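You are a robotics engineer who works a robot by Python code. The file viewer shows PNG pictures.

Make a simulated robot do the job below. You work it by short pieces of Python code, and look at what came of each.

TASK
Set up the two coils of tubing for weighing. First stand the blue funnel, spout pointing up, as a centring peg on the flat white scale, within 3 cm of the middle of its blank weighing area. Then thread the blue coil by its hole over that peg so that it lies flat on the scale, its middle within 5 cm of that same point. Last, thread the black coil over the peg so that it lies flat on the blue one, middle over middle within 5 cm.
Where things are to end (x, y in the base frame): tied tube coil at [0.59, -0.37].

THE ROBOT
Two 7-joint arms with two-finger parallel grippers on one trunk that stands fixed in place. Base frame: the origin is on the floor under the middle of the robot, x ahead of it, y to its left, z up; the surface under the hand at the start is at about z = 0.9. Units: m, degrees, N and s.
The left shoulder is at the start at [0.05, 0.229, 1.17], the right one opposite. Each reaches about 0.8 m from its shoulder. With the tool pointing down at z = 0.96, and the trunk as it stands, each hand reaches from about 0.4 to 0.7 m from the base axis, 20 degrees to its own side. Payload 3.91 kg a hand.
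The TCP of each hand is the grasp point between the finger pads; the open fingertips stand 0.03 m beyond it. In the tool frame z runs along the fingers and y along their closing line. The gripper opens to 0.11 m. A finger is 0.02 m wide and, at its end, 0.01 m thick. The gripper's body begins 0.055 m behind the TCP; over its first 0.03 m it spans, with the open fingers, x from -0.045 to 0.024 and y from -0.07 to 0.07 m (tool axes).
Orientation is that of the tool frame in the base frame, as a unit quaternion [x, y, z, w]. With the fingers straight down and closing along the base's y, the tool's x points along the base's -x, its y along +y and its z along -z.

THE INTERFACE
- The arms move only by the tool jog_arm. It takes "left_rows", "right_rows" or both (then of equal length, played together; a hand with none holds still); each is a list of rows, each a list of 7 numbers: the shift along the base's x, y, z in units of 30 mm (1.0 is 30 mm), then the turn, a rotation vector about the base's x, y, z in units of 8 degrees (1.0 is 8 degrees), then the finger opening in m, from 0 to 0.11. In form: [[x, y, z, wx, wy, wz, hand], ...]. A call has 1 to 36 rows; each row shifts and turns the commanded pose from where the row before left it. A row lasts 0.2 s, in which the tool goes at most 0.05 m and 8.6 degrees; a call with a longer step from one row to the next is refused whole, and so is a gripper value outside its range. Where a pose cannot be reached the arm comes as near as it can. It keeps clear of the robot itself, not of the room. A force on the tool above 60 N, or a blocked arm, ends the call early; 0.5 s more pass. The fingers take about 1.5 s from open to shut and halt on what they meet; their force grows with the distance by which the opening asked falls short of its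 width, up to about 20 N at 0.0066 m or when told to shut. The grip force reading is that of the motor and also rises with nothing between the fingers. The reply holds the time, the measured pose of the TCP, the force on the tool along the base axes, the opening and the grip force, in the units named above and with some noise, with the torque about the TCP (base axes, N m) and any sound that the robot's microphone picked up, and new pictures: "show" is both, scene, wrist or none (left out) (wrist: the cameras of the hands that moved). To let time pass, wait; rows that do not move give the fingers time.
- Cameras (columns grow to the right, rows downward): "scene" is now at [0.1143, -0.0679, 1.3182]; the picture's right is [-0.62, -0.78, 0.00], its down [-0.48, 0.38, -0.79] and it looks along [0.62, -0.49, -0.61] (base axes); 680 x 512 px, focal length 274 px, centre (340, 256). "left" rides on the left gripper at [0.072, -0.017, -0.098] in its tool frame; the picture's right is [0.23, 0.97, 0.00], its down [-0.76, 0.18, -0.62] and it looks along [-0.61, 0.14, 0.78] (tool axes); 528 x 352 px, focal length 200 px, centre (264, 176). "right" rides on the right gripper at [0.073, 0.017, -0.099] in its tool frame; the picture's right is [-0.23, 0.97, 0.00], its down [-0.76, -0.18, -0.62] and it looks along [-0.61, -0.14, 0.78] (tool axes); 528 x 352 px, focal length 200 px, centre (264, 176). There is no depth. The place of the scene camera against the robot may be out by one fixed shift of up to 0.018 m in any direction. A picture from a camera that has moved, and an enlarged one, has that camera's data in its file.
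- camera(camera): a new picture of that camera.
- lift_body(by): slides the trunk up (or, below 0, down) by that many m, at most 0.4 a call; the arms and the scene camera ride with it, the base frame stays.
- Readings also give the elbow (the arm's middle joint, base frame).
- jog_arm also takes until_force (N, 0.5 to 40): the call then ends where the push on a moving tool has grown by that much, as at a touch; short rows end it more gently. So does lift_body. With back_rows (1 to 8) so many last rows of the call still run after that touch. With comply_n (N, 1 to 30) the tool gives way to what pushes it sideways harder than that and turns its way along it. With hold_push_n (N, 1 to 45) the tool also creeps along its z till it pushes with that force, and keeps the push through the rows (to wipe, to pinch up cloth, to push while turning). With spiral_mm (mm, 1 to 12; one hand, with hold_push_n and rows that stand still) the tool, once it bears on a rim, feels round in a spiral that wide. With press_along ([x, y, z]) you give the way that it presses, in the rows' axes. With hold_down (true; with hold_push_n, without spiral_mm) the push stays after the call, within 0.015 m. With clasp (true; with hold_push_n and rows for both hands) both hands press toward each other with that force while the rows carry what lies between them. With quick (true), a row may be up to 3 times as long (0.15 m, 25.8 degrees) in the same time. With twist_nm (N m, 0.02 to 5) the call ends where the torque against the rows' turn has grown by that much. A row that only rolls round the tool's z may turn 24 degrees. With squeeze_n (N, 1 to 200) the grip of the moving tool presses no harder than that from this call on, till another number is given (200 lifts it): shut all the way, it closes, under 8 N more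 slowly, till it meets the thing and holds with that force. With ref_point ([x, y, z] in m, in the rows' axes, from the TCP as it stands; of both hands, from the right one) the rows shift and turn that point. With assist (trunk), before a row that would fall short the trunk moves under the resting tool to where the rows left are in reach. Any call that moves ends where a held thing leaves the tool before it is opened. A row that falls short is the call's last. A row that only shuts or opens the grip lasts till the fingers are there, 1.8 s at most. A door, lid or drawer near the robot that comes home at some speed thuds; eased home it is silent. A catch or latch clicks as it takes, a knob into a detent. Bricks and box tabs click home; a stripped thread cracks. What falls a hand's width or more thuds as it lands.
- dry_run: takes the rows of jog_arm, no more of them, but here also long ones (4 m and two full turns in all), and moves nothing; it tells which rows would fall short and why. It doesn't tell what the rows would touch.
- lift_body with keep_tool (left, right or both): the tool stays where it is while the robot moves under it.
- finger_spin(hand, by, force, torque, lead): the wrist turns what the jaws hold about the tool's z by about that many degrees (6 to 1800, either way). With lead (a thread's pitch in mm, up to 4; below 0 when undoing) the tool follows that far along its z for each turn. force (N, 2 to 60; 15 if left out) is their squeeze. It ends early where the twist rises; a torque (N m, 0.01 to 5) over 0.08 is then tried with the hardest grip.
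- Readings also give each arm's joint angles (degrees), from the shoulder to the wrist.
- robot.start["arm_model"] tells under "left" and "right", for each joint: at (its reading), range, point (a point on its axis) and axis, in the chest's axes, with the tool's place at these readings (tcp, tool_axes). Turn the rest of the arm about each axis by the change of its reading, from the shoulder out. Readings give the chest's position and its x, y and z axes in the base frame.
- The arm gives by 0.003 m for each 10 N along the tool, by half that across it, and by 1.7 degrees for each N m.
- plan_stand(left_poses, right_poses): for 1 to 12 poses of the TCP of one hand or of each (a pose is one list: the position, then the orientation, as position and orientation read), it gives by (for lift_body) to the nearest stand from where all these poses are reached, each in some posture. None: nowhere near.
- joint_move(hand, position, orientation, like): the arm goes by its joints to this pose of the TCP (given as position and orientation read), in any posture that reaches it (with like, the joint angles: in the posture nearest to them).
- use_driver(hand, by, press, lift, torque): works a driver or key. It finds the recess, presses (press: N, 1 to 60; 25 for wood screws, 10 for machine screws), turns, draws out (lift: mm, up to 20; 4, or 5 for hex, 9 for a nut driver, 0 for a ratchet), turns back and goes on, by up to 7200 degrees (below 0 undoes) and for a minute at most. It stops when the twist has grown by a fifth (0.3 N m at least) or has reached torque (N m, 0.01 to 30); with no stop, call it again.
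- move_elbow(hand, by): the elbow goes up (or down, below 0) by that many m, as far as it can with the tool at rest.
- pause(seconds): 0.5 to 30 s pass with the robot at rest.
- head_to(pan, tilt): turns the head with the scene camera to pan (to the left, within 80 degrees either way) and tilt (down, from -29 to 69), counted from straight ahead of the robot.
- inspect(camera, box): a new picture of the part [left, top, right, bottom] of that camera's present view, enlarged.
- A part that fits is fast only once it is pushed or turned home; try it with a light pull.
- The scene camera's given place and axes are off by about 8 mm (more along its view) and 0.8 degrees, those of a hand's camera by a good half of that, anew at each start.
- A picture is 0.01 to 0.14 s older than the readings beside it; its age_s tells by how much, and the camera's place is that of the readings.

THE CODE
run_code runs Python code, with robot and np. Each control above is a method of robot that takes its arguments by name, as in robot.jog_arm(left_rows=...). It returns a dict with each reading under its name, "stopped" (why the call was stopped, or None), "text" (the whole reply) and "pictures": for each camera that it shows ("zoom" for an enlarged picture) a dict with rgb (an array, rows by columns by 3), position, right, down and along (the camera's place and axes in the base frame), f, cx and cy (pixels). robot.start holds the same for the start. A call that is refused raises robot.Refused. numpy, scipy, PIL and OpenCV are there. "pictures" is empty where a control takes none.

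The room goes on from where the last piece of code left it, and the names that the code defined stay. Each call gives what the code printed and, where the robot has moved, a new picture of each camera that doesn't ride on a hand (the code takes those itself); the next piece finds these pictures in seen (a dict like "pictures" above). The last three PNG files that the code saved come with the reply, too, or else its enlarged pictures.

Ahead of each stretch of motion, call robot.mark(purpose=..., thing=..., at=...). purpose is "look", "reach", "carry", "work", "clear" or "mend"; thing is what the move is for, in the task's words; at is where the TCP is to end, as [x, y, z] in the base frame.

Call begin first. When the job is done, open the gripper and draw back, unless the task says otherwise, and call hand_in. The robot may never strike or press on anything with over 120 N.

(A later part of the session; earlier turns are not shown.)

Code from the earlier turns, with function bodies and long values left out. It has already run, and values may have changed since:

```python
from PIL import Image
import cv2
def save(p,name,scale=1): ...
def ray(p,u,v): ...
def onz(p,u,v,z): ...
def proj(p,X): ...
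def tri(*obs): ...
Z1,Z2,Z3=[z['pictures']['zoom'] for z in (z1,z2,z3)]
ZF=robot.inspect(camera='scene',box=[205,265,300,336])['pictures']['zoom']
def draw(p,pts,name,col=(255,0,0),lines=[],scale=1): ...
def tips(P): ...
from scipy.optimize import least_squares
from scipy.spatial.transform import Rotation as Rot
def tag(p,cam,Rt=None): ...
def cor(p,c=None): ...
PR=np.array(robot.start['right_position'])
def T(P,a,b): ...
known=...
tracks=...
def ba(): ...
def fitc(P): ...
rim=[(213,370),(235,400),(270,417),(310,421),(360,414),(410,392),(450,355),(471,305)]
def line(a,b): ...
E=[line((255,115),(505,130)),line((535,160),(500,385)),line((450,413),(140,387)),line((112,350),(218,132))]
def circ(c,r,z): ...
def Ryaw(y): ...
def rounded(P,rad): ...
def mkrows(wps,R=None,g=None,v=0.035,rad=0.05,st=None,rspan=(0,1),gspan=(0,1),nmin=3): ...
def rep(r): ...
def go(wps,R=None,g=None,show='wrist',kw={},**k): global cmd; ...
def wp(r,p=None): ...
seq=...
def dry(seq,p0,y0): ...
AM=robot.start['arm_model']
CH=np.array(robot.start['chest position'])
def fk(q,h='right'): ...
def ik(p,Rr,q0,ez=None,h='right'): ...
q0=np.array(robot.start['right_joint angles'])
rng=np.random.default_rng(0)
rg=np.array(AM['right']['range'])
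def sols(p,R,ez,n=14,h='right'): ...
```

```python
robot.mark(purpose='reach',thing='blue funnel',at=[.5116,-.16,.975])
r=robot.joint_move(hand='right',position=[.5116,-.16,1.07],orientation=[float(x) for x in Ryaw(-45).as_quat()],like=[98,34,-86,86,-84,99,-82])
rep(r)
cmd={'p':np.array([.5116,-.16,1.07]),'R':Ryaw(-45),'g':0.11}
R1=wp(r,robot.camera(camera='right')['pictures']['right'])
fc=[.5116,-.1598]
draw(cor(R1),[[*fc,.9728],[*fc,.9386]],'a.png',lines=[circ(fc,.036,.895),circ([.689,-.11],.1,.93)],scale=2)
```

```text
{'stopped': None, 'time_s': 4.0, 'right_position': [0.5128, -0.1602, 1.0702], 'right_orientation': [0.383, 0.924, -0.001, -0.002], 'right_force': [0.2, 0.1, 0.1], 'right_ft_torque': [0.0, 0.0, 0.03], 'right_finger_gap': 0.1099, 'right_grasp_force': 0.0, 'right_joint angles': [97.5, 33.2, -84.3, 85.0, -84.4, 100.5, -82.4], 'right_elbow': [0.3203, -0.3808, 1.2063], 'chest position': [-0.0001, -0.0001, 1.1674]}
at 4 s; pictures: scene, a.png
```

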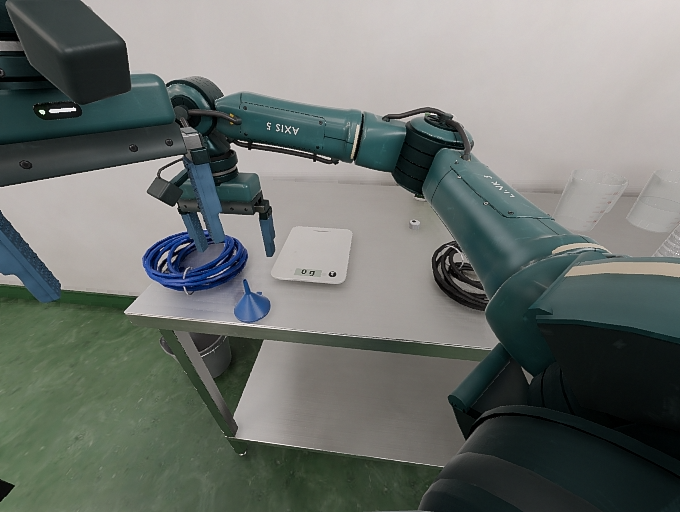

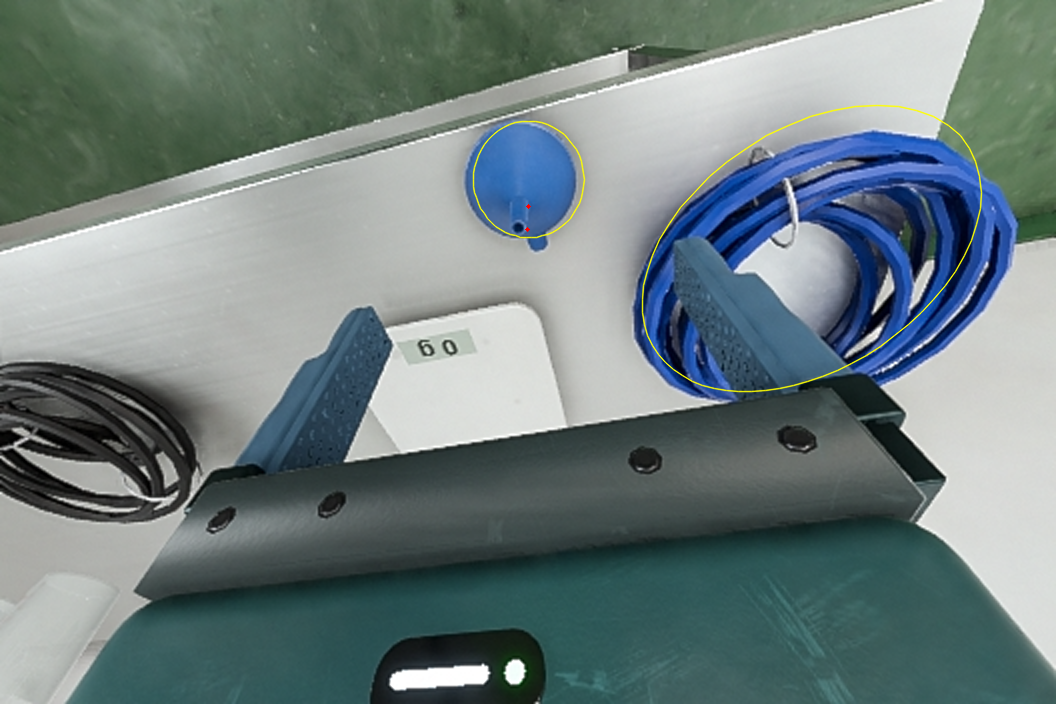

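```python
r1=r
R1a=wp(r,robot.inspect(camera='right',box=[180,50,390,190])['pictures']['zoom'])
R1b=wp(r,robot.inspect(camera='right',box=[300,55,525,205])['pictures']['zoom'])
S1=tag(robot.inspect(camera='scene',box=[130,200,310,335])['pictures']['zoom'],'scene')
save(R1a,'a.png',2);save(R1b,'b.png',2);save(S1,'c.png',2)
```

```text
at 4 s; pictures: a.png, b.png, c.png
```

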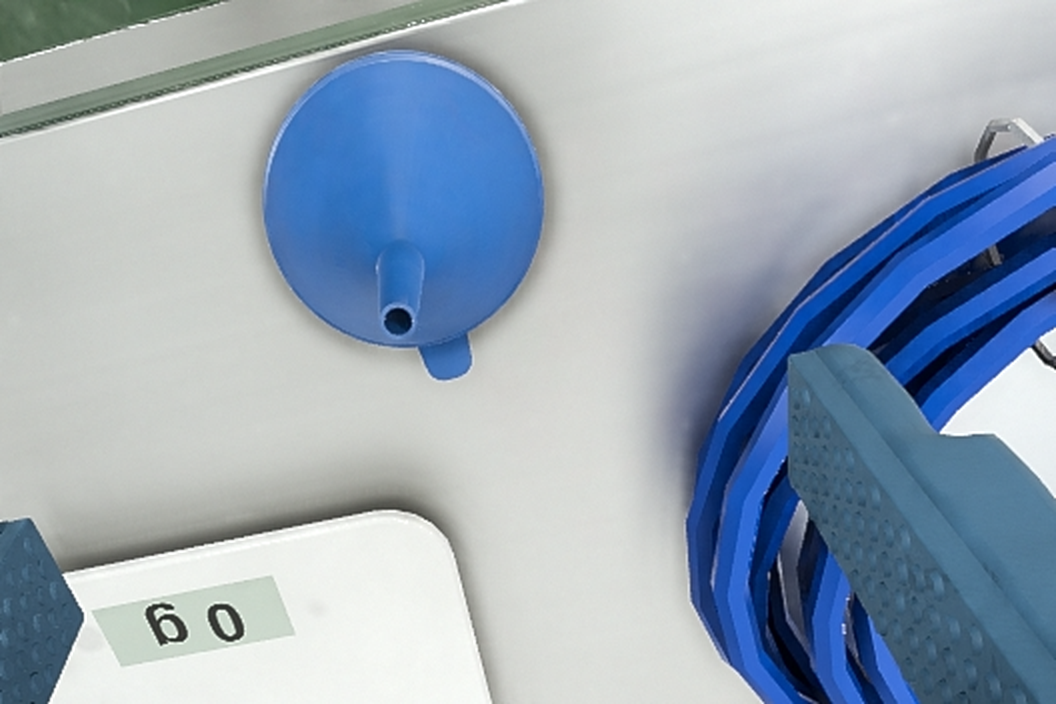

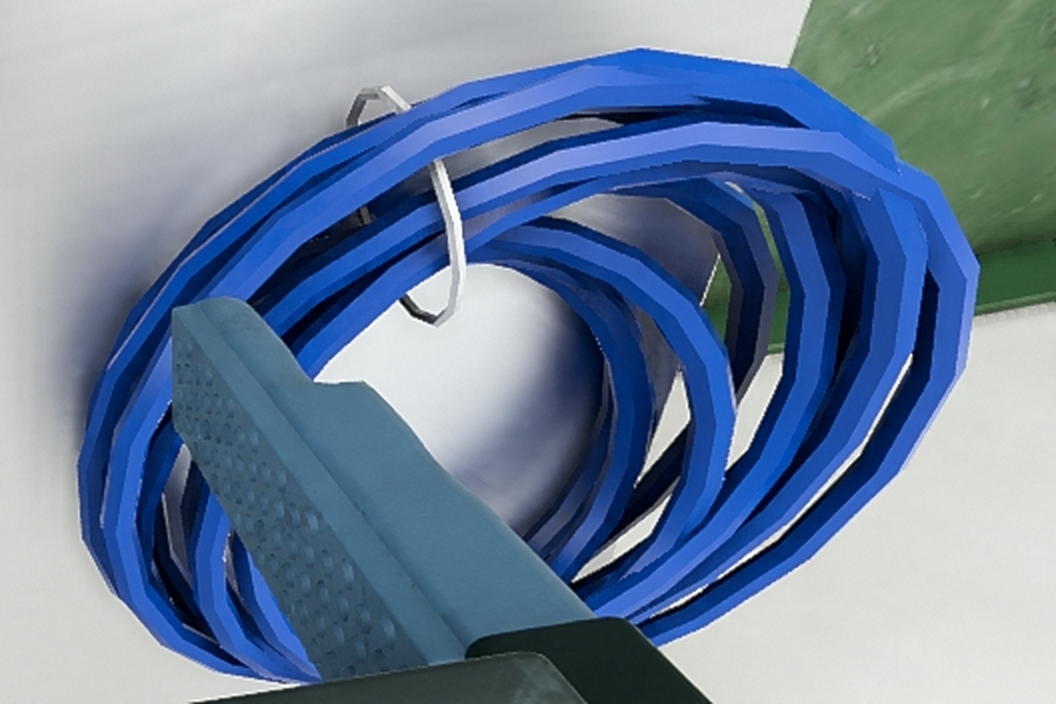

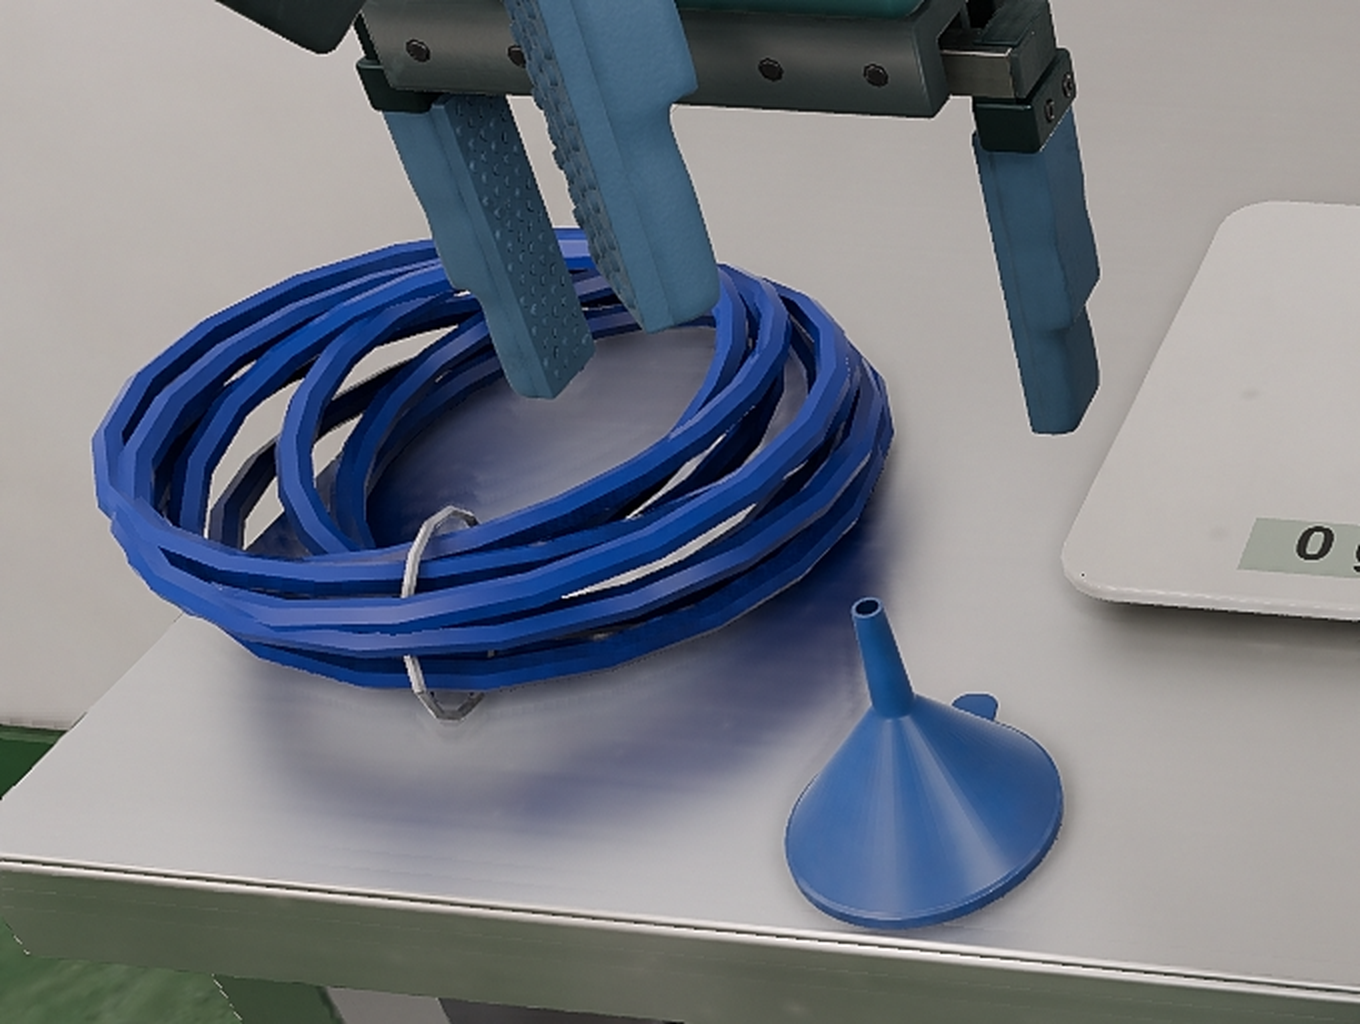

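```python
tracks['d1'].append((R1a,295/2,635/2));tracks['d2'].append((R1a,122/2,666/2));tracks['d3'].append((R1a,273/2,575/2));tracks['d4'].append((R1a,92/2,610/2))
tracks['spout']=[(ZF,287,117),(R1a,398/2,321/2),(S1,867/2,607/2)]
tracks['btab']=[(ZF,392,198),(R1a,450/2,380/2)]
def TT(r,x,y,z=.03): return np.array(r['right_position'])+Rot.from_quat(r['right_orientation']).apply([x,y,z])
known+=[(S1,553/2,399/2,TT(r1,.01,.055),3),(S1,594/2,350/2,TT(r1,-.01,.055),3),(S1,1032/2,433/2,TT(r1,.01,-.055),3)]
CAL,PT=ba();print(CAL[:,:3],np.degrees(CAL[:,3:]))
for k in PT: print(k,PT[k])
rim2=[(405,49),(300,98),(263,200),(300,303),(400,349),(510,292),(546,195),(505,95)]
for z in(.885,.89,.895,.9):
    print(z,fitc([onz(cor(ZF),*uv,z) for uv in rim])[:2],fitc([onz(cor(R1a),u/2,v/2,z+.002) for u,v in rim2])[:2])
c=PT['spout'][:2];o,d=ray(cor(ZF),311,211);t=((c-o[:2])@d[:2])/(d[:2]@d[:2]);print('neck',o+t*d)
```

```text
cost 13.511897799927103 131 1.7692786225213823
[[-0.0089  0.0044  0.0014]
 [ 0.0061 -0.0071 -0.0053]
 [ 0.0008  0.0004  0.0005]] [[-0.5611 -0.5525  0.284 ]
 [ 0.1183 -0.0656  0.0168]
 [-0.1682  0.188  -0.3168]]
T [ 0.4762 -0.3365  0.9191]
d1 [ 0.5433 -0.2838  0.9185]
d2 [ 0.5014 -0.3262  0.9184]
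d3 [ 0.5267 -0.2678  0.9182]
d4 [ 0.4849 -0.3101  0.9182]
logo [ 0.638  -0.4206  0.9184]
corner [0.6568 0.0441 0.8996]
bt1 [ 0.3659 -0.5871  0.9466]
bt2 [ 0.2183 -0.5904  0.9492]
spout [ 0.5065 -0.1592  0.9786]
btab [ 0.5412 -0.1907  0.9036]
0.885 (array([ 0.523 , -0.1626]), np.float64(0.03690095010235121)) (array([ 0.5088, -0.1643]), np.float64(0.03784758326944863))
0.89 (array([ 0.5182, -0.1614]), np.float64(0.03647638042130449)) (array([ 0.5082, -0.1631]), np.float64(0.03717397663709694))
0.895 (array([ 0.5134, -0.1603]), np.float64(0.03605181074025332)) (array([ 0.5075, -0.1618]), np.float64(0.03650037000473985))
0.9 (array([ 0.5086, -0.1592]), np.float64(0.03562724105921241)) (array([ 0.5069, -0.1606]), np.float64(0.035826763372384565))
neck [ 0.5067 -0.1587  0.9449]
at 4 s; pictures: none, as the robot has not moved
```

```python
robot.mark(purpose='reach',thing='blue funnel',at=[.5068,-.1595,.98])
r=go([[.5062,-.1595,1.03],[.5062,-.1595,.98]],g=0.035,v=0.02,show='none')
r=robot.jog_arm(right_rows=[[0,0,0,0,0,0,0.0]],squeeze_n=12,show='wrist');rep(r);cmd['g']=0.0
R2=wp(r);draw(cor(R2),[PT['spout']],'a.png',scale=2)
save(robot.inspect(camera='scene',box=[180,230,330,343])['pictures']['zoom'],'b.png')
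```

```text
{'stopped': None, 'time_s': 5.5, 'right_position': [0.5071, -0.1603, 0.9797], 'right_orientation': [0.382, 0.924, -0.001, -0.001], 'right_force': [-0.3, -0.9, -0.2], 'right_ft_torque': [-0.04, -0.02, 0.02], 'right_finger_gap': 0.0352, 'right_grasp_force': 0.0, 'right_joint angles': [88.7, 35.0, -87.9, 89.2, -90.9, 91.6, -80.9], 'right_elbow': [0.3144, -0.3886, 1.1646], "right joints allow a turn about the tool's z of": [250.0, -90.0], 'chest position': [-0.0001, -0.0001, 1.1674]}
{'stopped': None, 'time_s': 7.1, 'right_position': [0.5068, -0.1601, 0.9795], 'right_orientation': [0.382, 0.924, -0.001, -0.001], 'right_force': [0.0, 0.4, -0.2], 'right_mean force': [0.22, -0.02, 0.02], 'right_ft_torque': [0.04, 0.03, 0.0], 'right_finger_gap': 0.0106, 'right_grasp_force': 9.5, 'right_joint angles': [88.8, 35.1, -87.8, 89.2, -90.9, 91.7, -80.9], 'right_elbow': [0.3144, -0.3886, 1.1646], "right joints allow a turn about the tool's z of": [250.0, -90.0], 'chest position': [-0.0001, -0.0001, 1.1674]}
at 7 s; pictures: scene, a.png, b.png
```

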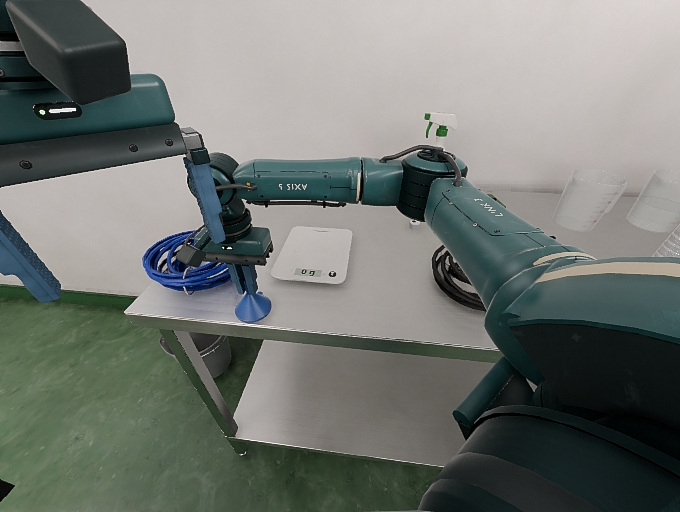

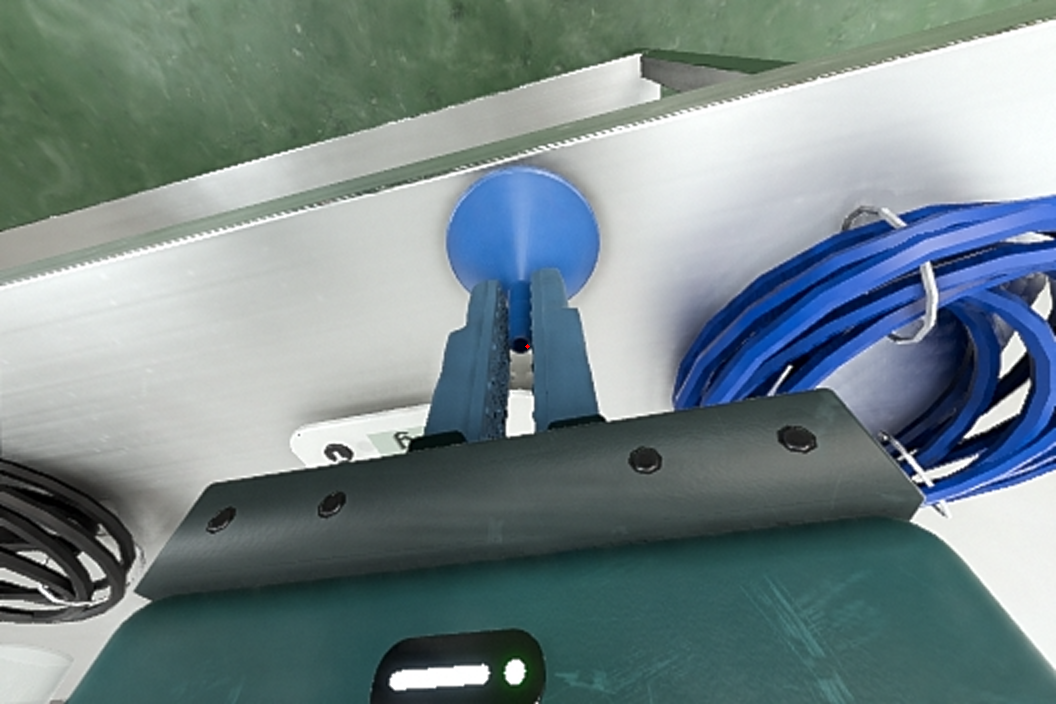

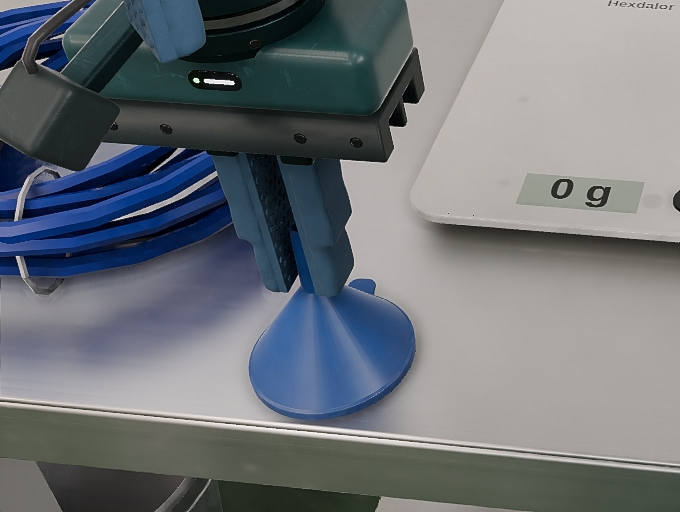

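```python
R2a=wp(r,robot.inspect(camera='right',box=[300,90,528,270])['pictures']['zoom'])
C=np.array([onz(cor(Z2),*(lambda x:x[:2]/x[2])(np.cross(E[i],E[(i+1)%4])),0.9184) for i in range(4)])
far=(C[0]+C[3])/2;near=(C[1]+C[2])/2;ax=(far-near)/np.linalg.norm(far-near)
print('blank mid',near+ax*((PT['d1']-near)@ax+(far-near)@ax)/2)
M=np.array([.587,-.370])
w=[[.5062,-.1595,1.035],[*M,1.035],[*M,1.005]]
t=robot.dry_run(right_rows=mkrows(w,v=.03)[0])['text'];print(t)
if 'fall short' not in t or 'no' in t.split()[:3]:
    robot.mark(purpose='carry',thing='blue funnel',at=[*map(float,M),.997])
    r=go(w,v=.03)
    R3=wp(r);draw(cor(R3),[],'a.png',scale=2,lines=[circ(M,.036,.926)])
    save(robot.inspect(camera='scene',box=[250,195,380,293])['pictures']['zoom'],'b.png')
```

```text
blank mid [ 0.5859 -0.3701  0.9184]
every row is in reach
{'stopped': None, 'time_s': 10.0, 'right_position': [0.5875, -0.3689, 1.0056], 'right_orientation': [0.382, 0.924, -0.002, -0.001], 'right_force': [-0.2, 0.3, -0.1], 'right_ft_torque': [0.0, 0.02, 0.0], 'right_finger_gap': 0.0106, 'right_grasp_force': 10.6, 'right_joint angles': [92.3, 41.9, -87.9, 55.8, -90.7, 94.3, -121.2], 'right_elbow': [0.2971, -0.4216, 1.1714], "right joints allow a turn about the tool's z of": [290.0, -50.0], 'chest position': [-0.0002, -0.0001, 1.1651]}
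at 10 s; pictures: scene, a.png, b.png
```

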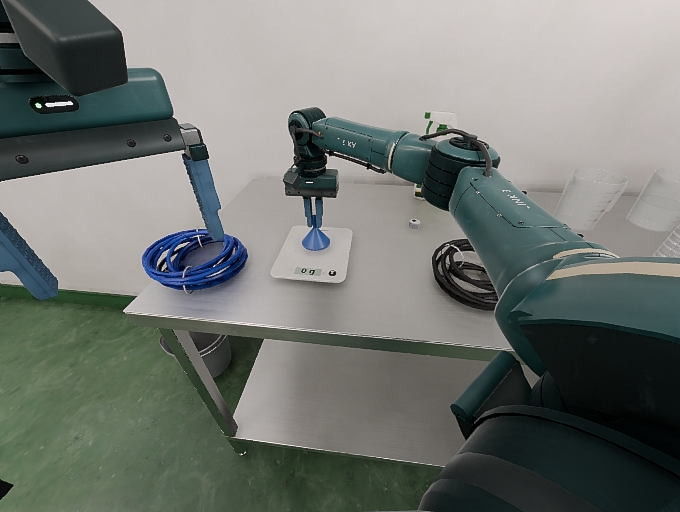

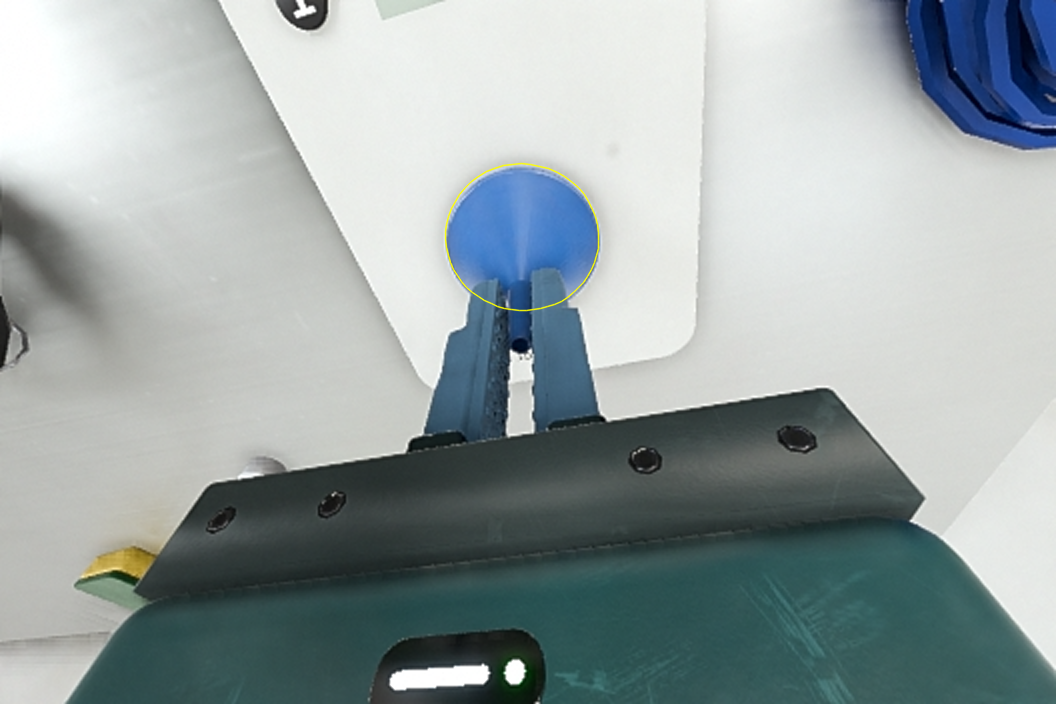

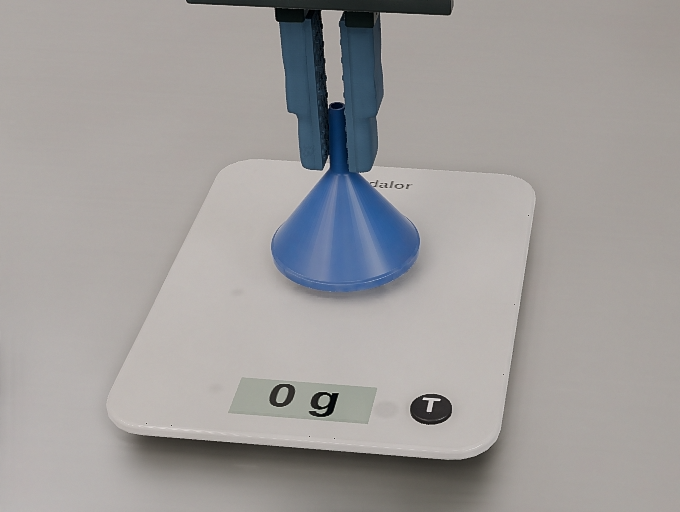

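```python
r=robot.jog_arm(right_rows=[[0,0,-d/30,0,0,0,0.0] for d in (3,2,1.5,1.5,1,1,1,1)],until_force=2,show='none');rep(r)
save(robot.inspect(camera='scene',box=[250,195,380,293])['pictures']['zoom'],'b.png')
save(R2a,'a.png',2)
```

```text
{'stopped': "stopped in row 6 (right hand): the force on the tool changed by as much as was asked; the commanded pose now lies on the row's line, as far along as the tool got", 'time_s': 11.7, 'right_position': [0.5866, -0.3697, 0.998], 'right_orientation': [0.382, 0.924, -0.001, -0.001], 'right_force': [-0.3, -0.4, 0.8], 'right_ft_torque': [0.01, -0.02, -0.01], 'right_finger_gap': 0.0106, 'right_grasp_force': 10.4, 'right_joint angles': [91.5, 42.5, -88.0, 56.7, -90.8, 93.4, -120.9], 'right_elbow': [0.2935, -0.4256, 1.17], "right joints allow a turn about the tool's z of": [290.0, -50.0], 'chest position': [-0.0002, -0.0001, 1.165]}
at 12 s; pictures: scene, b.png, a.png
```

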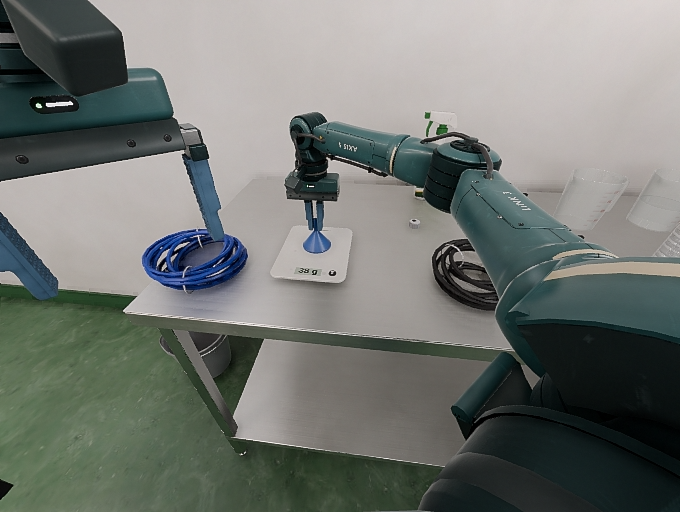

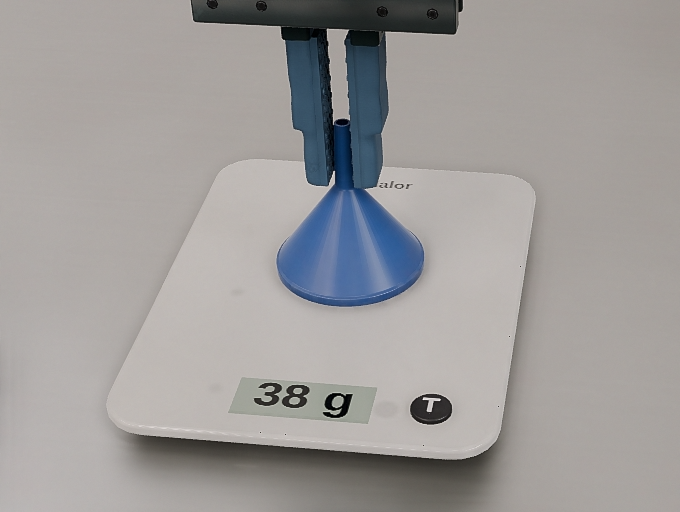

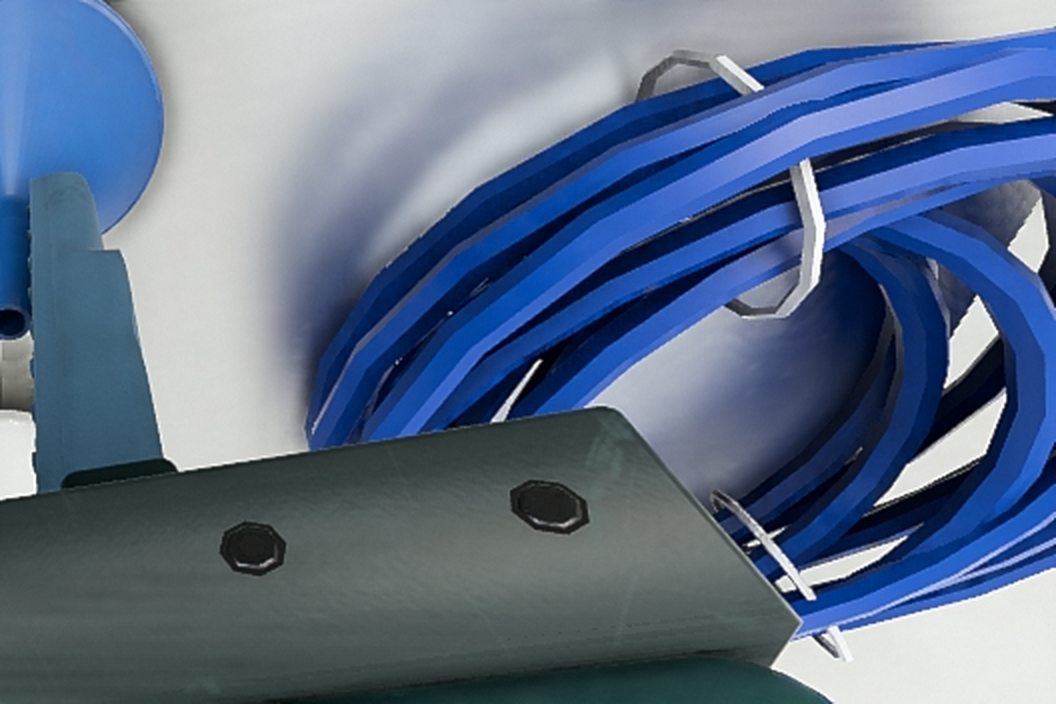

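```python
cmd['p']=np.array([*M,.998])
c_=cor
print('near tie bottom',tri((c_(S1),442/2,721/2),(c_(R1b),384/2,88/2),(c_(R2a),718/2,55/2)))
print('near tie inner top',tri((c_(S1),452/2,509/2),(c_(R1b),438/2,323/2),(c_(R2a),786/2,316/2)))
print('near tie top',tri((c_(S1),407/2,596/2),(c_(R1b),437/2,162/2),(c_(R2a),800/2,163/2)))
print('far tie top',tri((c_(Z1),273,74),(c_(R2a),847/2,659/2)))
print('far tie in-bottom',tri((c_(Z1),293,157),(c_(R2a),716/2,492/2)))
# visual hull
def mask(p,occ):
    h=cv2.cvtColor(p['rgb'].astype('uint8'),cv2.COLOR_RGB2HSV).astype(int)
    m=(((h[...,0]>100)&(h[...,0]<135)&(h[...,1]>105))|((h[...,2]<70)&(h[...,0]>90))).astype('uint8')
    m=cv2.morphologyEx(m,cv2.MORPH_CLOSE,np.ones((9,9),'uint8'))
    for o in occ: cv2.fillPoly(m,[np.array(o,np.int32)],1)
    return m
views=[(Z1,[[(280,0),(375,0),(385,135),(345,146)]]),(R1b,[np.array([(170,300),(250,295),(370,380),(590,610),(720,704),(190,704),(315,680),(170,430)])/2]),(R2a,[np.array([(0,495),(615,403),(803,620),(835,704),(0,704)])/2]),(R3,[])]
gx,gy,gz=np.arange(.56,.84,.002),np.arange(-.24,.04,.002),np.arange(.902,.975,.002)
G=np.stack(np.meshgrid(gx,gy,gz,indexing='ij'),-1);occ=np.ones(G.shape[:3],bool)
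for p,o in views:
    m=mask(p,o);uv=proj(cor(p),G).round().astype(int);ins=(uv[...,0]>=0)&(uv[...,0]<m.shape[1])&(uv[...,1]>=0)&(uv[...,1]<m.shape[0])
    occ&=~ins|(m[np.clip(uv[...,1],0,m.shape[0]-1),np.clip(uv[...,0],0,m.shape[1]-1)]>0)
tiles=[]
for z in(.912,.922,.932,.942,.952,.962):
    k=np.argmin(abs(gz-z));t=np.repeat((occ[:,:,k].T[::-1]*200).astype('uint8')[...,None],3,2);t=cv2.resize(t,None,fx=3,fy=3,interpolation=0)
    for x in(.6,.65,.7,.75,.8): u=int((x-.56)*1500);cv2.line(t,(u,0),(u,420),(255,0,0));cv2.putText(t,str(x),(u,412),0,.4,(255,255,0))
    for y in(-.2,-.15,-.1,-.05,0): v=int((.04-y)*1500);cv2.line(t,(0,v),(420,v),(255,0,0));cv2.putText(t,str(y),(0,v),0,.4,(255,255,0))
    cv2.putText(t,str(z),(5,15),0,.5,(0,255,0));tiles.append(t)
Image.fromarray(np.vstack([np.hstack(tiles[:3]),np.hstack(tiles[3:])])).save('a.png')
```

```text
near tie bottom (array([ 0.6132, -0.0663,  0.9147]), [0.0031, 0.0009, 0.0027])
near tie inner top (array([ 0.648 , -0.0941,  0.9508]), [0.0015, 0.0025, 0.0013])
near tie top (array([ 0.6132, -0.0737,  0.9532]), [0.0012, 0.0004, 0.0015])
far tie top (array([ 0.8189, -0.155 ,  0.943 ]), [0.0002, 0.0002])
far tie in-bottom (array([ 0.8256, -0.1509,  0.8734]), [0.0012, 0.0012])
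at 12 s; pictures: a.png
```

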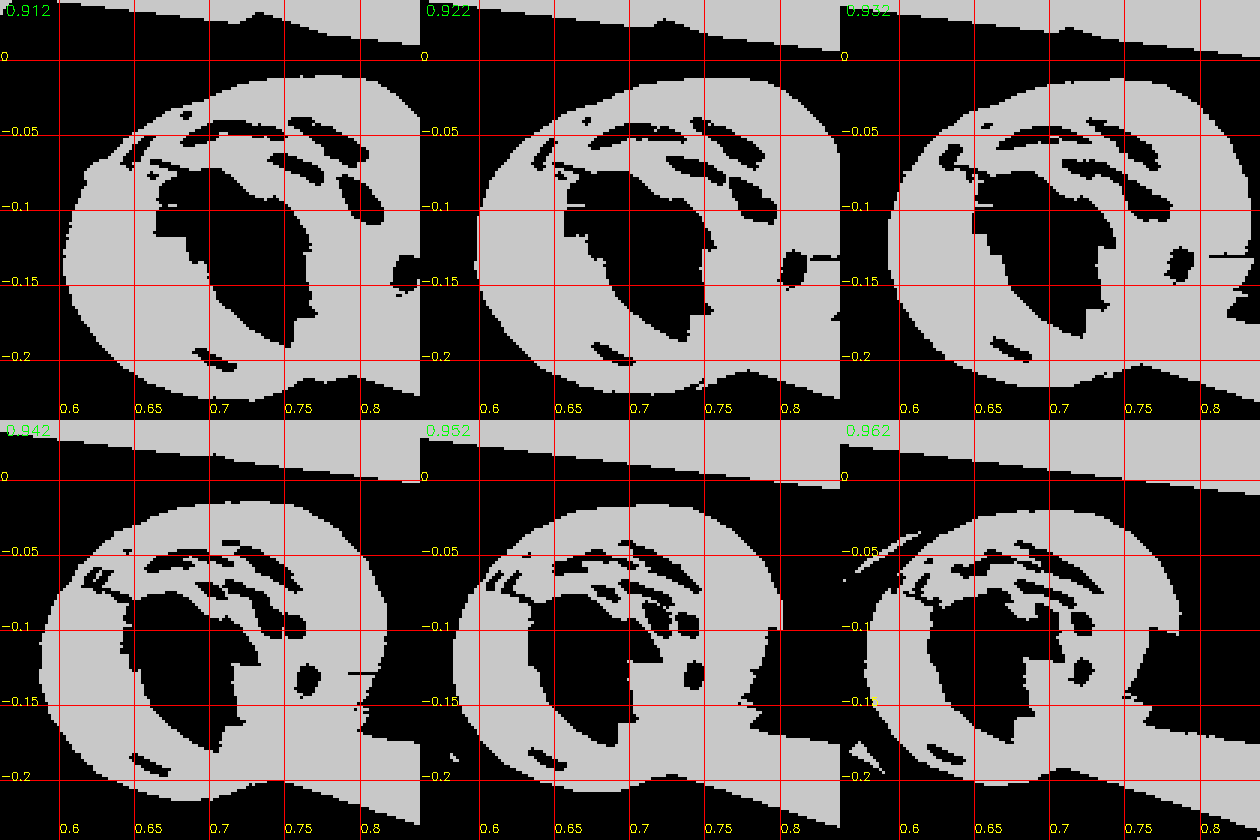

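```python
dry([([*M,1.05],-45),([.625,-.146,1.04],-65),([.625,-.146,.942],-65),([.625,-.146,1.0],-65),([.60,-.17,1.06],-65),([.522,-.40,1.06],-65),([.522,-.40,.96],-65)],cmd['p'],-45)
```

```text
every row is in reach
at 12 s; pictures: scene
```

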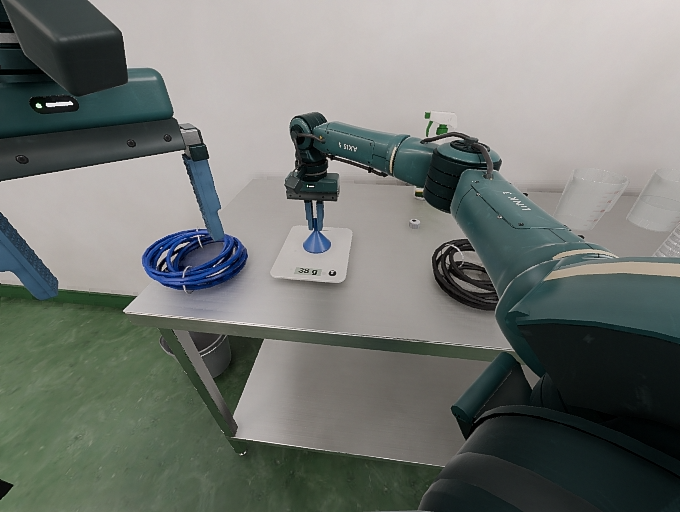

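```python
robot.mark(purpose='clear',thing='blue funnel',at=[*map(float,M),1.05])
r=robot.jog_arm(right_rows=[[0,0,0,0,0,0,0.03]],show='none');cmd['g']=.03
robot.mark(purpose='reach',thing='blue coil',at=[.625,-.146,.942])
r=go([[*M,1.058],[.625,-.146,1.025]],R=Ryaw(-65),g=.085,rad=.022,v=.035)
r4=r;R4=wp(r);cb=[.69,-.115]
draw(cor(R4),[[.625,-.146,.935]],'a.png',scale=2,lines=[circ(cb,.1,.935),circ(cb,.05,.935),[TT(r,0,-.0425,.09),TT(r,0,.0425,.09)]])
save(robot.inspect(camera='scene',box=[130,170,380,358])['pictures']['zoom'],'b.png')
```

```text
{'stopped': None, 'time_s': 15.0, 'right_position': [0.6252, -0.1454, 1.0249], 'right_orientation': [0.537, 0.844, 0.0, 0.002], 'right_force': [0.3, -0.7, 0.0], 'right_ft_torque': [-0.02, -0.02, 0.0], 'right_finger_gap': 0.0837, 'right_grasp_force': 0.1, 'right_joint angles': [93.8, 12.5, -86.7, 42.5, -90.8, 95.5, -85.1], 'right_elbow': [0.3544, -0.277, 1.1844], "right joints allow a turn about the tool's z of": [250.0, -80.0], 'chest position': [-0.0002, -0.0002, 1.1651]}
at 15 s; pictures: scene, a.png, b.png
```

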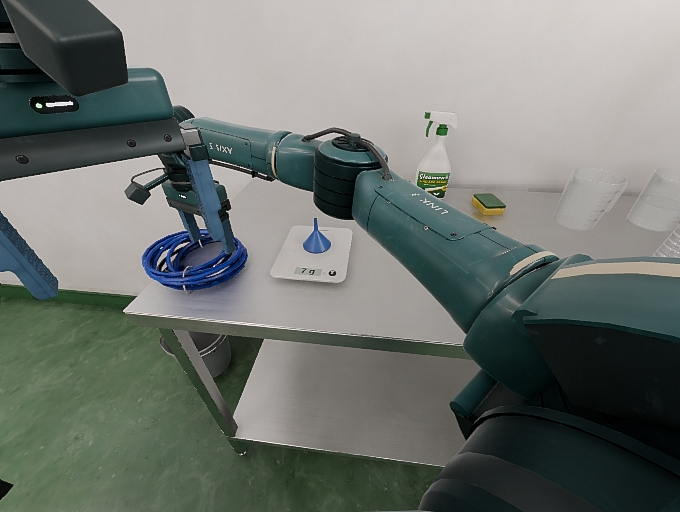

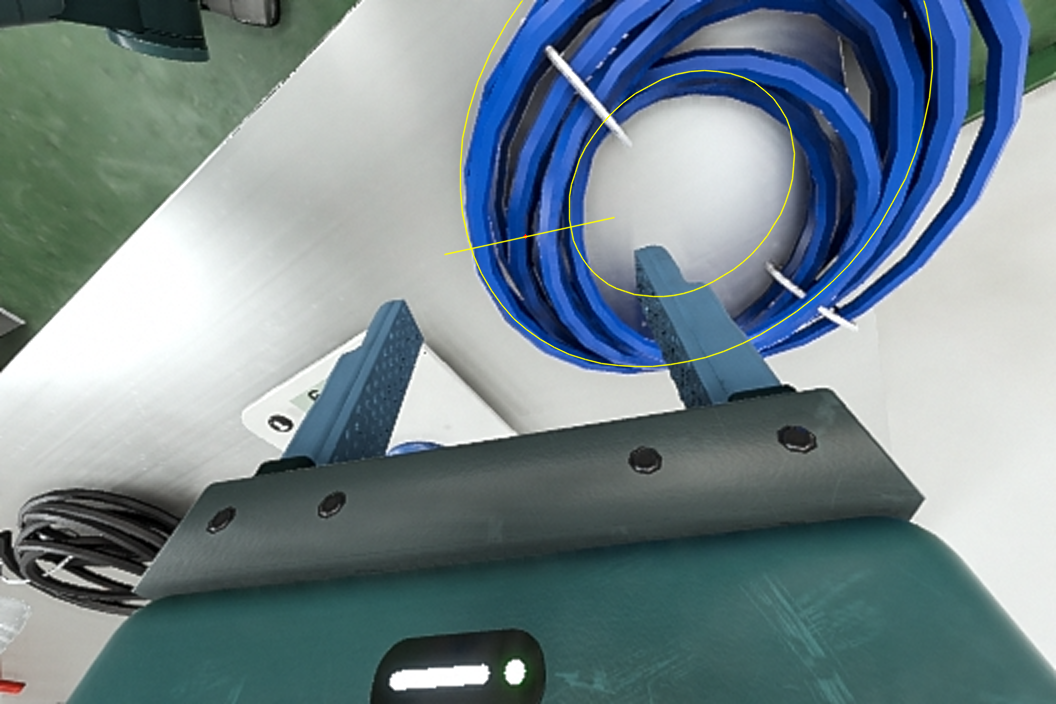

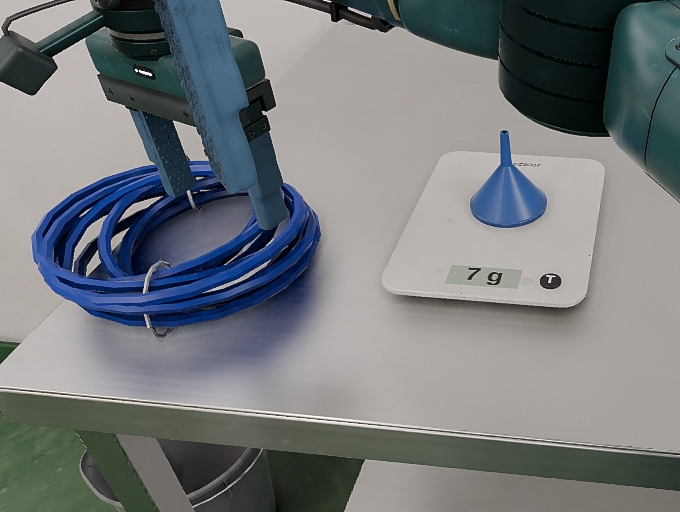

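```python
p=cor(R4)
hole=[(583,215),(592,165),(640,112),(700,95),(760,110),(800,155),(807,210),(785,270),(745,315),(630,330),(598,280)]
for z in(.92,.935,.95):
    H=[onz(p,u/2,v/2,z) for u,v in hole];print(z,fitc(H))
    o,i=onz(p,473/2,247/2,z),onz(p,584/2,224/2,z);print('   ',o,i,(o+i)/2,np.linalg.norm(o-i))
    O=[onz(p,u/2,v/2,z) for u,v in[(535,5),(485,90),(466,190),(478,262),(510,322),(570,362),(640,373),(765,355),(850,320),(930,268),(1000,185),(1028,60)]];print('   outer',fitc(O))
print('far tie top',tri((cor(Z1),273,74),(p,857/2,329/2)))
print('far tie in',tri((cor(Z1),293,157),(p,769/2,265/2)))
print('near tie top',tri((cor(S1),407/2,596/2),(p,548/2,48/2)))
print('near tie in',tri((cor(S1),465/2,513/2),(p,631/2,145/2)))
# top view
def ortho(p,c,z,half=.14,n=700):
    xs=np.linspace(-half,half,n);X,Y=np.meshgrid(c[0]+xs,c[1]-xs);uv=proj(cor(p),np.stack([X,Y,np.full_like(X,z)],-1)).astype('float32')
    im=cv2.remap(p['rgb'].astype('uint8'),uv[...,0]-.5,uv[...,1]-.5,cv2.INTER_CUBIC)
    k=n/(2*half)
    for x in np.arange(np.ceil((c[0]-half)/.05)*.05,c[0]+half,.05): u=int((x-c[0]+half)*k);cv2.line(im,(u,0),(u,n),(255,0,0));cv2.putText(im,'%.2f'%x,(u,n-6),0,.45,(255,160,0))
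    for y in np.arange(np.ceil((c[1]-half)/.05)*.05,c[1]+half,.05): v=int((c[1]+half-y)*k);cv2.line(im,(0,v),(n,v),(255,0,0));cv2.putText(im,'%.2f'%y,(0,v),0,.45,(255,160,0))
    return im
Image.fromarray(ortho(R4,cb,.94)).save('a.png')
```

```text
0.92 (array([ 0.7107, -0.1336]), np.float64(0.06150483820575786), array([-0.0034,  0.0035,  0.0055,  0.0024, -0.0018, -0.0041, -0.0036,
        0.0001,  0.0062,  0.0027, -0.0094]))
    [ 0.6    -0.1637  0.92  ] [ 0.6544 -0.139   0.92  ] [ 0.6272 -0.1514  0.92  ] 0.059719758786812564
   outer (array([ 0.7184, -0.111 ]), np.float64(0.12546239857525746), array([-0.0066, -0.0015,  0.0024,  0.0043,  0.0062,  0.002 , -0.007 ,
       -0.0093, -0.0019,  0.0068,  0.0075, -0.0044]))
0.935 (array([ 0.7032, -0.1289]), np.float64(0.05694959067422702), array([-0.0031,  0.0033,  0.0051,  0.0022, -0.0016, -0.0038, -0.0034,
        0.0001,  0.0057,  0.0025, -0.0087]))
    [ 0.6007 -0.1568  0.935 ] [ 0.6511 -0.134   0.935 ] [ 0.6259 -0.1454  0.935 ] 0.055296720018910964
   outer (array([ 0.7104, -0.108 ]), np.float64(0.11617024696437674), array([-0.0061, -0.0014,  0.0022,  0.0039,  0.0058,  0.0018, -0.0065,
       -0.0086, -0.0017,  0.0063,  0.0069, -0.0041]))
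0.95 (array([ 0.6957, -0.1242]), np.float64(0.052394343142681134), array([-0.0029,  0.003 ,  0.0047,  0.0021, -0.0015, -0.0035, -0.0031,
        0.0001,  0.0053,  0.0023, -0.008 ]))
    [ 0.6014 -0.1499  0.95  ] [ 0.6478 -0.1289  0.95  ] [ 0.6246 -0.1394  0.95  ] 0.050873681251009537
   outer (array([ 0.7023, -0.105 ]), np.float64(0.10687809535349048), array([-0.0057, -0.0013,  0.002 ,  0.0036,  0.0053,  0.0017, -0.0059,
       -0.0079, -0.0016,  0.0058,  0.0064, -0.0037]))
far tie top (array([ 0.808 , -0.1535,  0.9484]), [0.0003, 0.0003])
far tie in (array([ 0.7697, -0.1433,  0.909 ]), [0.0, 0.0])
near tie top (array([ 0.6172, -0.0729,  0.9519]), [0.0005, 0.0005])
near tie in (array([ 0.6586, -0.096 ,  0.9418]), [0.0, 0.0])
at 15 s; pictures: a.png
```

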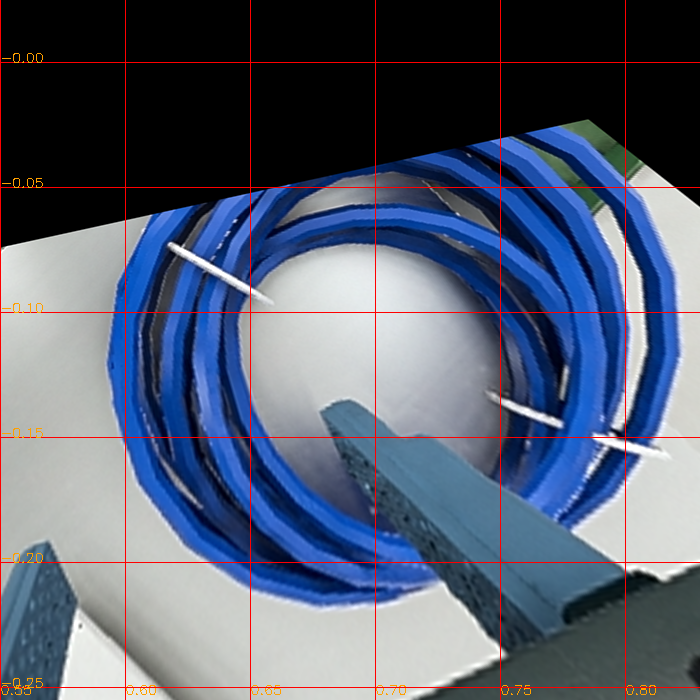

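```python
robot.mark(purpose='reach',thing='blue coil',at=[.625,-.144,.94])
r=go([[.625,-.144,.94]],R=Ryaw(-66),v=.02,show='none')
if not r['stopped'] and abs(r['right_force'][2])<3:
    r=robot.jog_arm(right_rows=[[0,0,0,0,0,0,0.0]],squeeze_n=200,show='wrist');rep(r);cmd['g']=0.0
    R5=wp(r);save(R5,'a.png',2)
save(robot.inspect(camera='scene',box=[130,200,300,328])['pictures']['zoom'],'b.png')
```

```text
{'stopped': None, 'time_s': 16.6, 'right_position': [0.6238, -0.1442, 0.937], 'right_orientation': [0.544, 0.839, 0.0, -0.002], 'right_force': [0.0, -0.2, 0.2], 'right_ft_torque': [0.0, 0.01, 0.0], 'right_finger_gap': 0.0837, 'right_grasp_force': 0.1, 'right_joint angles': [85.9, 12.9, -88.6, 43.4, -92.9, 87.6, -83.6], 'right_elbow': [0.3555, -0.2795, 1.1427], "right joints allow a turn about the tool's z of": [250.0, -80.0], 'chest position': [-0.0001, -0.0, 1.1651]}
{'stopped': None, 'time_s': 17.9, 'right_position': [0.6238, -0.1442, 0.9374], 'right_orientation': [0.545, 0.838, -0.001, 0.001], 'right_force': [-0.4, -0.4, 0.7], 'right_mean force': [0.22, -0.12, 0.27], 'right_ft_torque': [-0.01, -0.09, -0.03], 'right_finger_gap': 0.0611, 'right_grasp_force': 19.7, 'right_joint angles': [86.0, 13.1, -88.7, 43.8, -93.1, 87.5, -83.2], 'right_elbow': [0.3569, -0.2788, 1.1417], "right joints allow a turn about the tool's z of": [250.0, -80.0], 'chest position': [-0.0002, -0.0001, 1.1651]}
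at 18 s; pictures: scene, a.png, b.png
```

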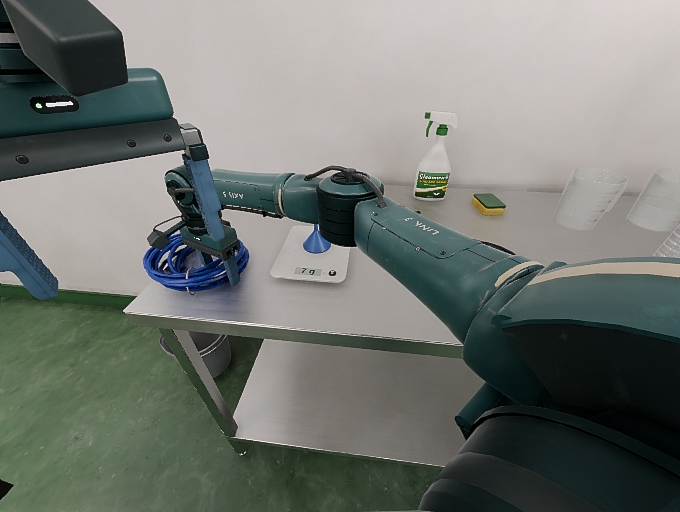

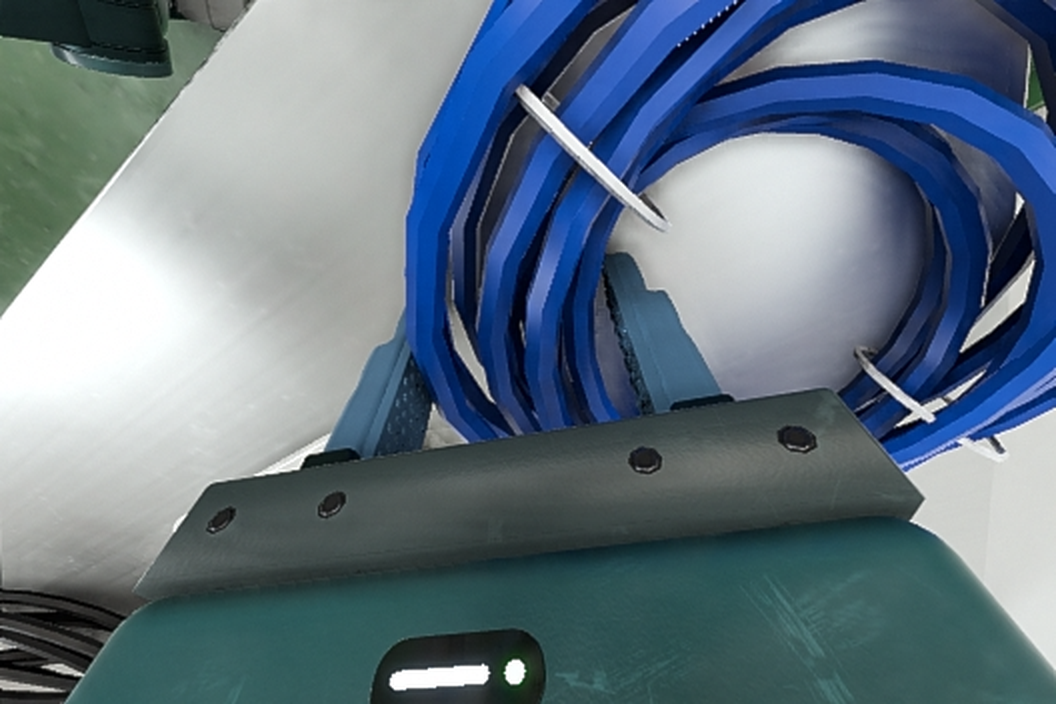

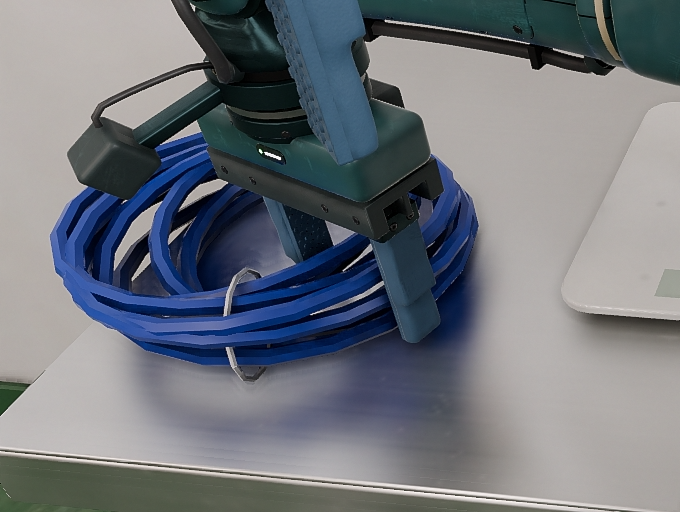

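```python
r5=r
w=[[.622,-.144,1.02],[.59,-.195,1.07]]
t=robot.dry_run(right_rows=mkrows(w,v=.022)[0])['text'];print(t)
if t.startswith('every'):
    robot.mark(purpose='carry',thing='blue coil',at=[.503,-.394,.956])
    r=go(w,v=.022)
    R6=wp(r);save(R6,'a.png',2)
    save(robot.inspect(camera='scene',box=[140,130,380,310])['pictures']['zoom'],'b.png')
```

```text
every row is in reach
{'stopped': None, 'time_s': 20.4, 'right_position': [0.5883, -0.1957, 1.0692], 'right_orientation': [0.544, 0.839, 0.0, 0.001], 'right_force': [-0.3, 0.1, -1.9], 'right_ft_torque': [-0.05, 0.09, 0.01], 'right_finger_gap': 0.0568, 'right_grasp_force': 20.0, 'right_joint angles': [97.5, 25.9, -84.8, 60.2, -88.4, 100.6, -79.4], 'right_elbow': [0.3329, -0.3462, 1.2048], "right joints allow a turn about the tool's z of": [250.0, -90.0], 'chest position': [0.0, -0.0001, 1.1651]}
at 20 s; pictures: scene, a.png, b.png
```

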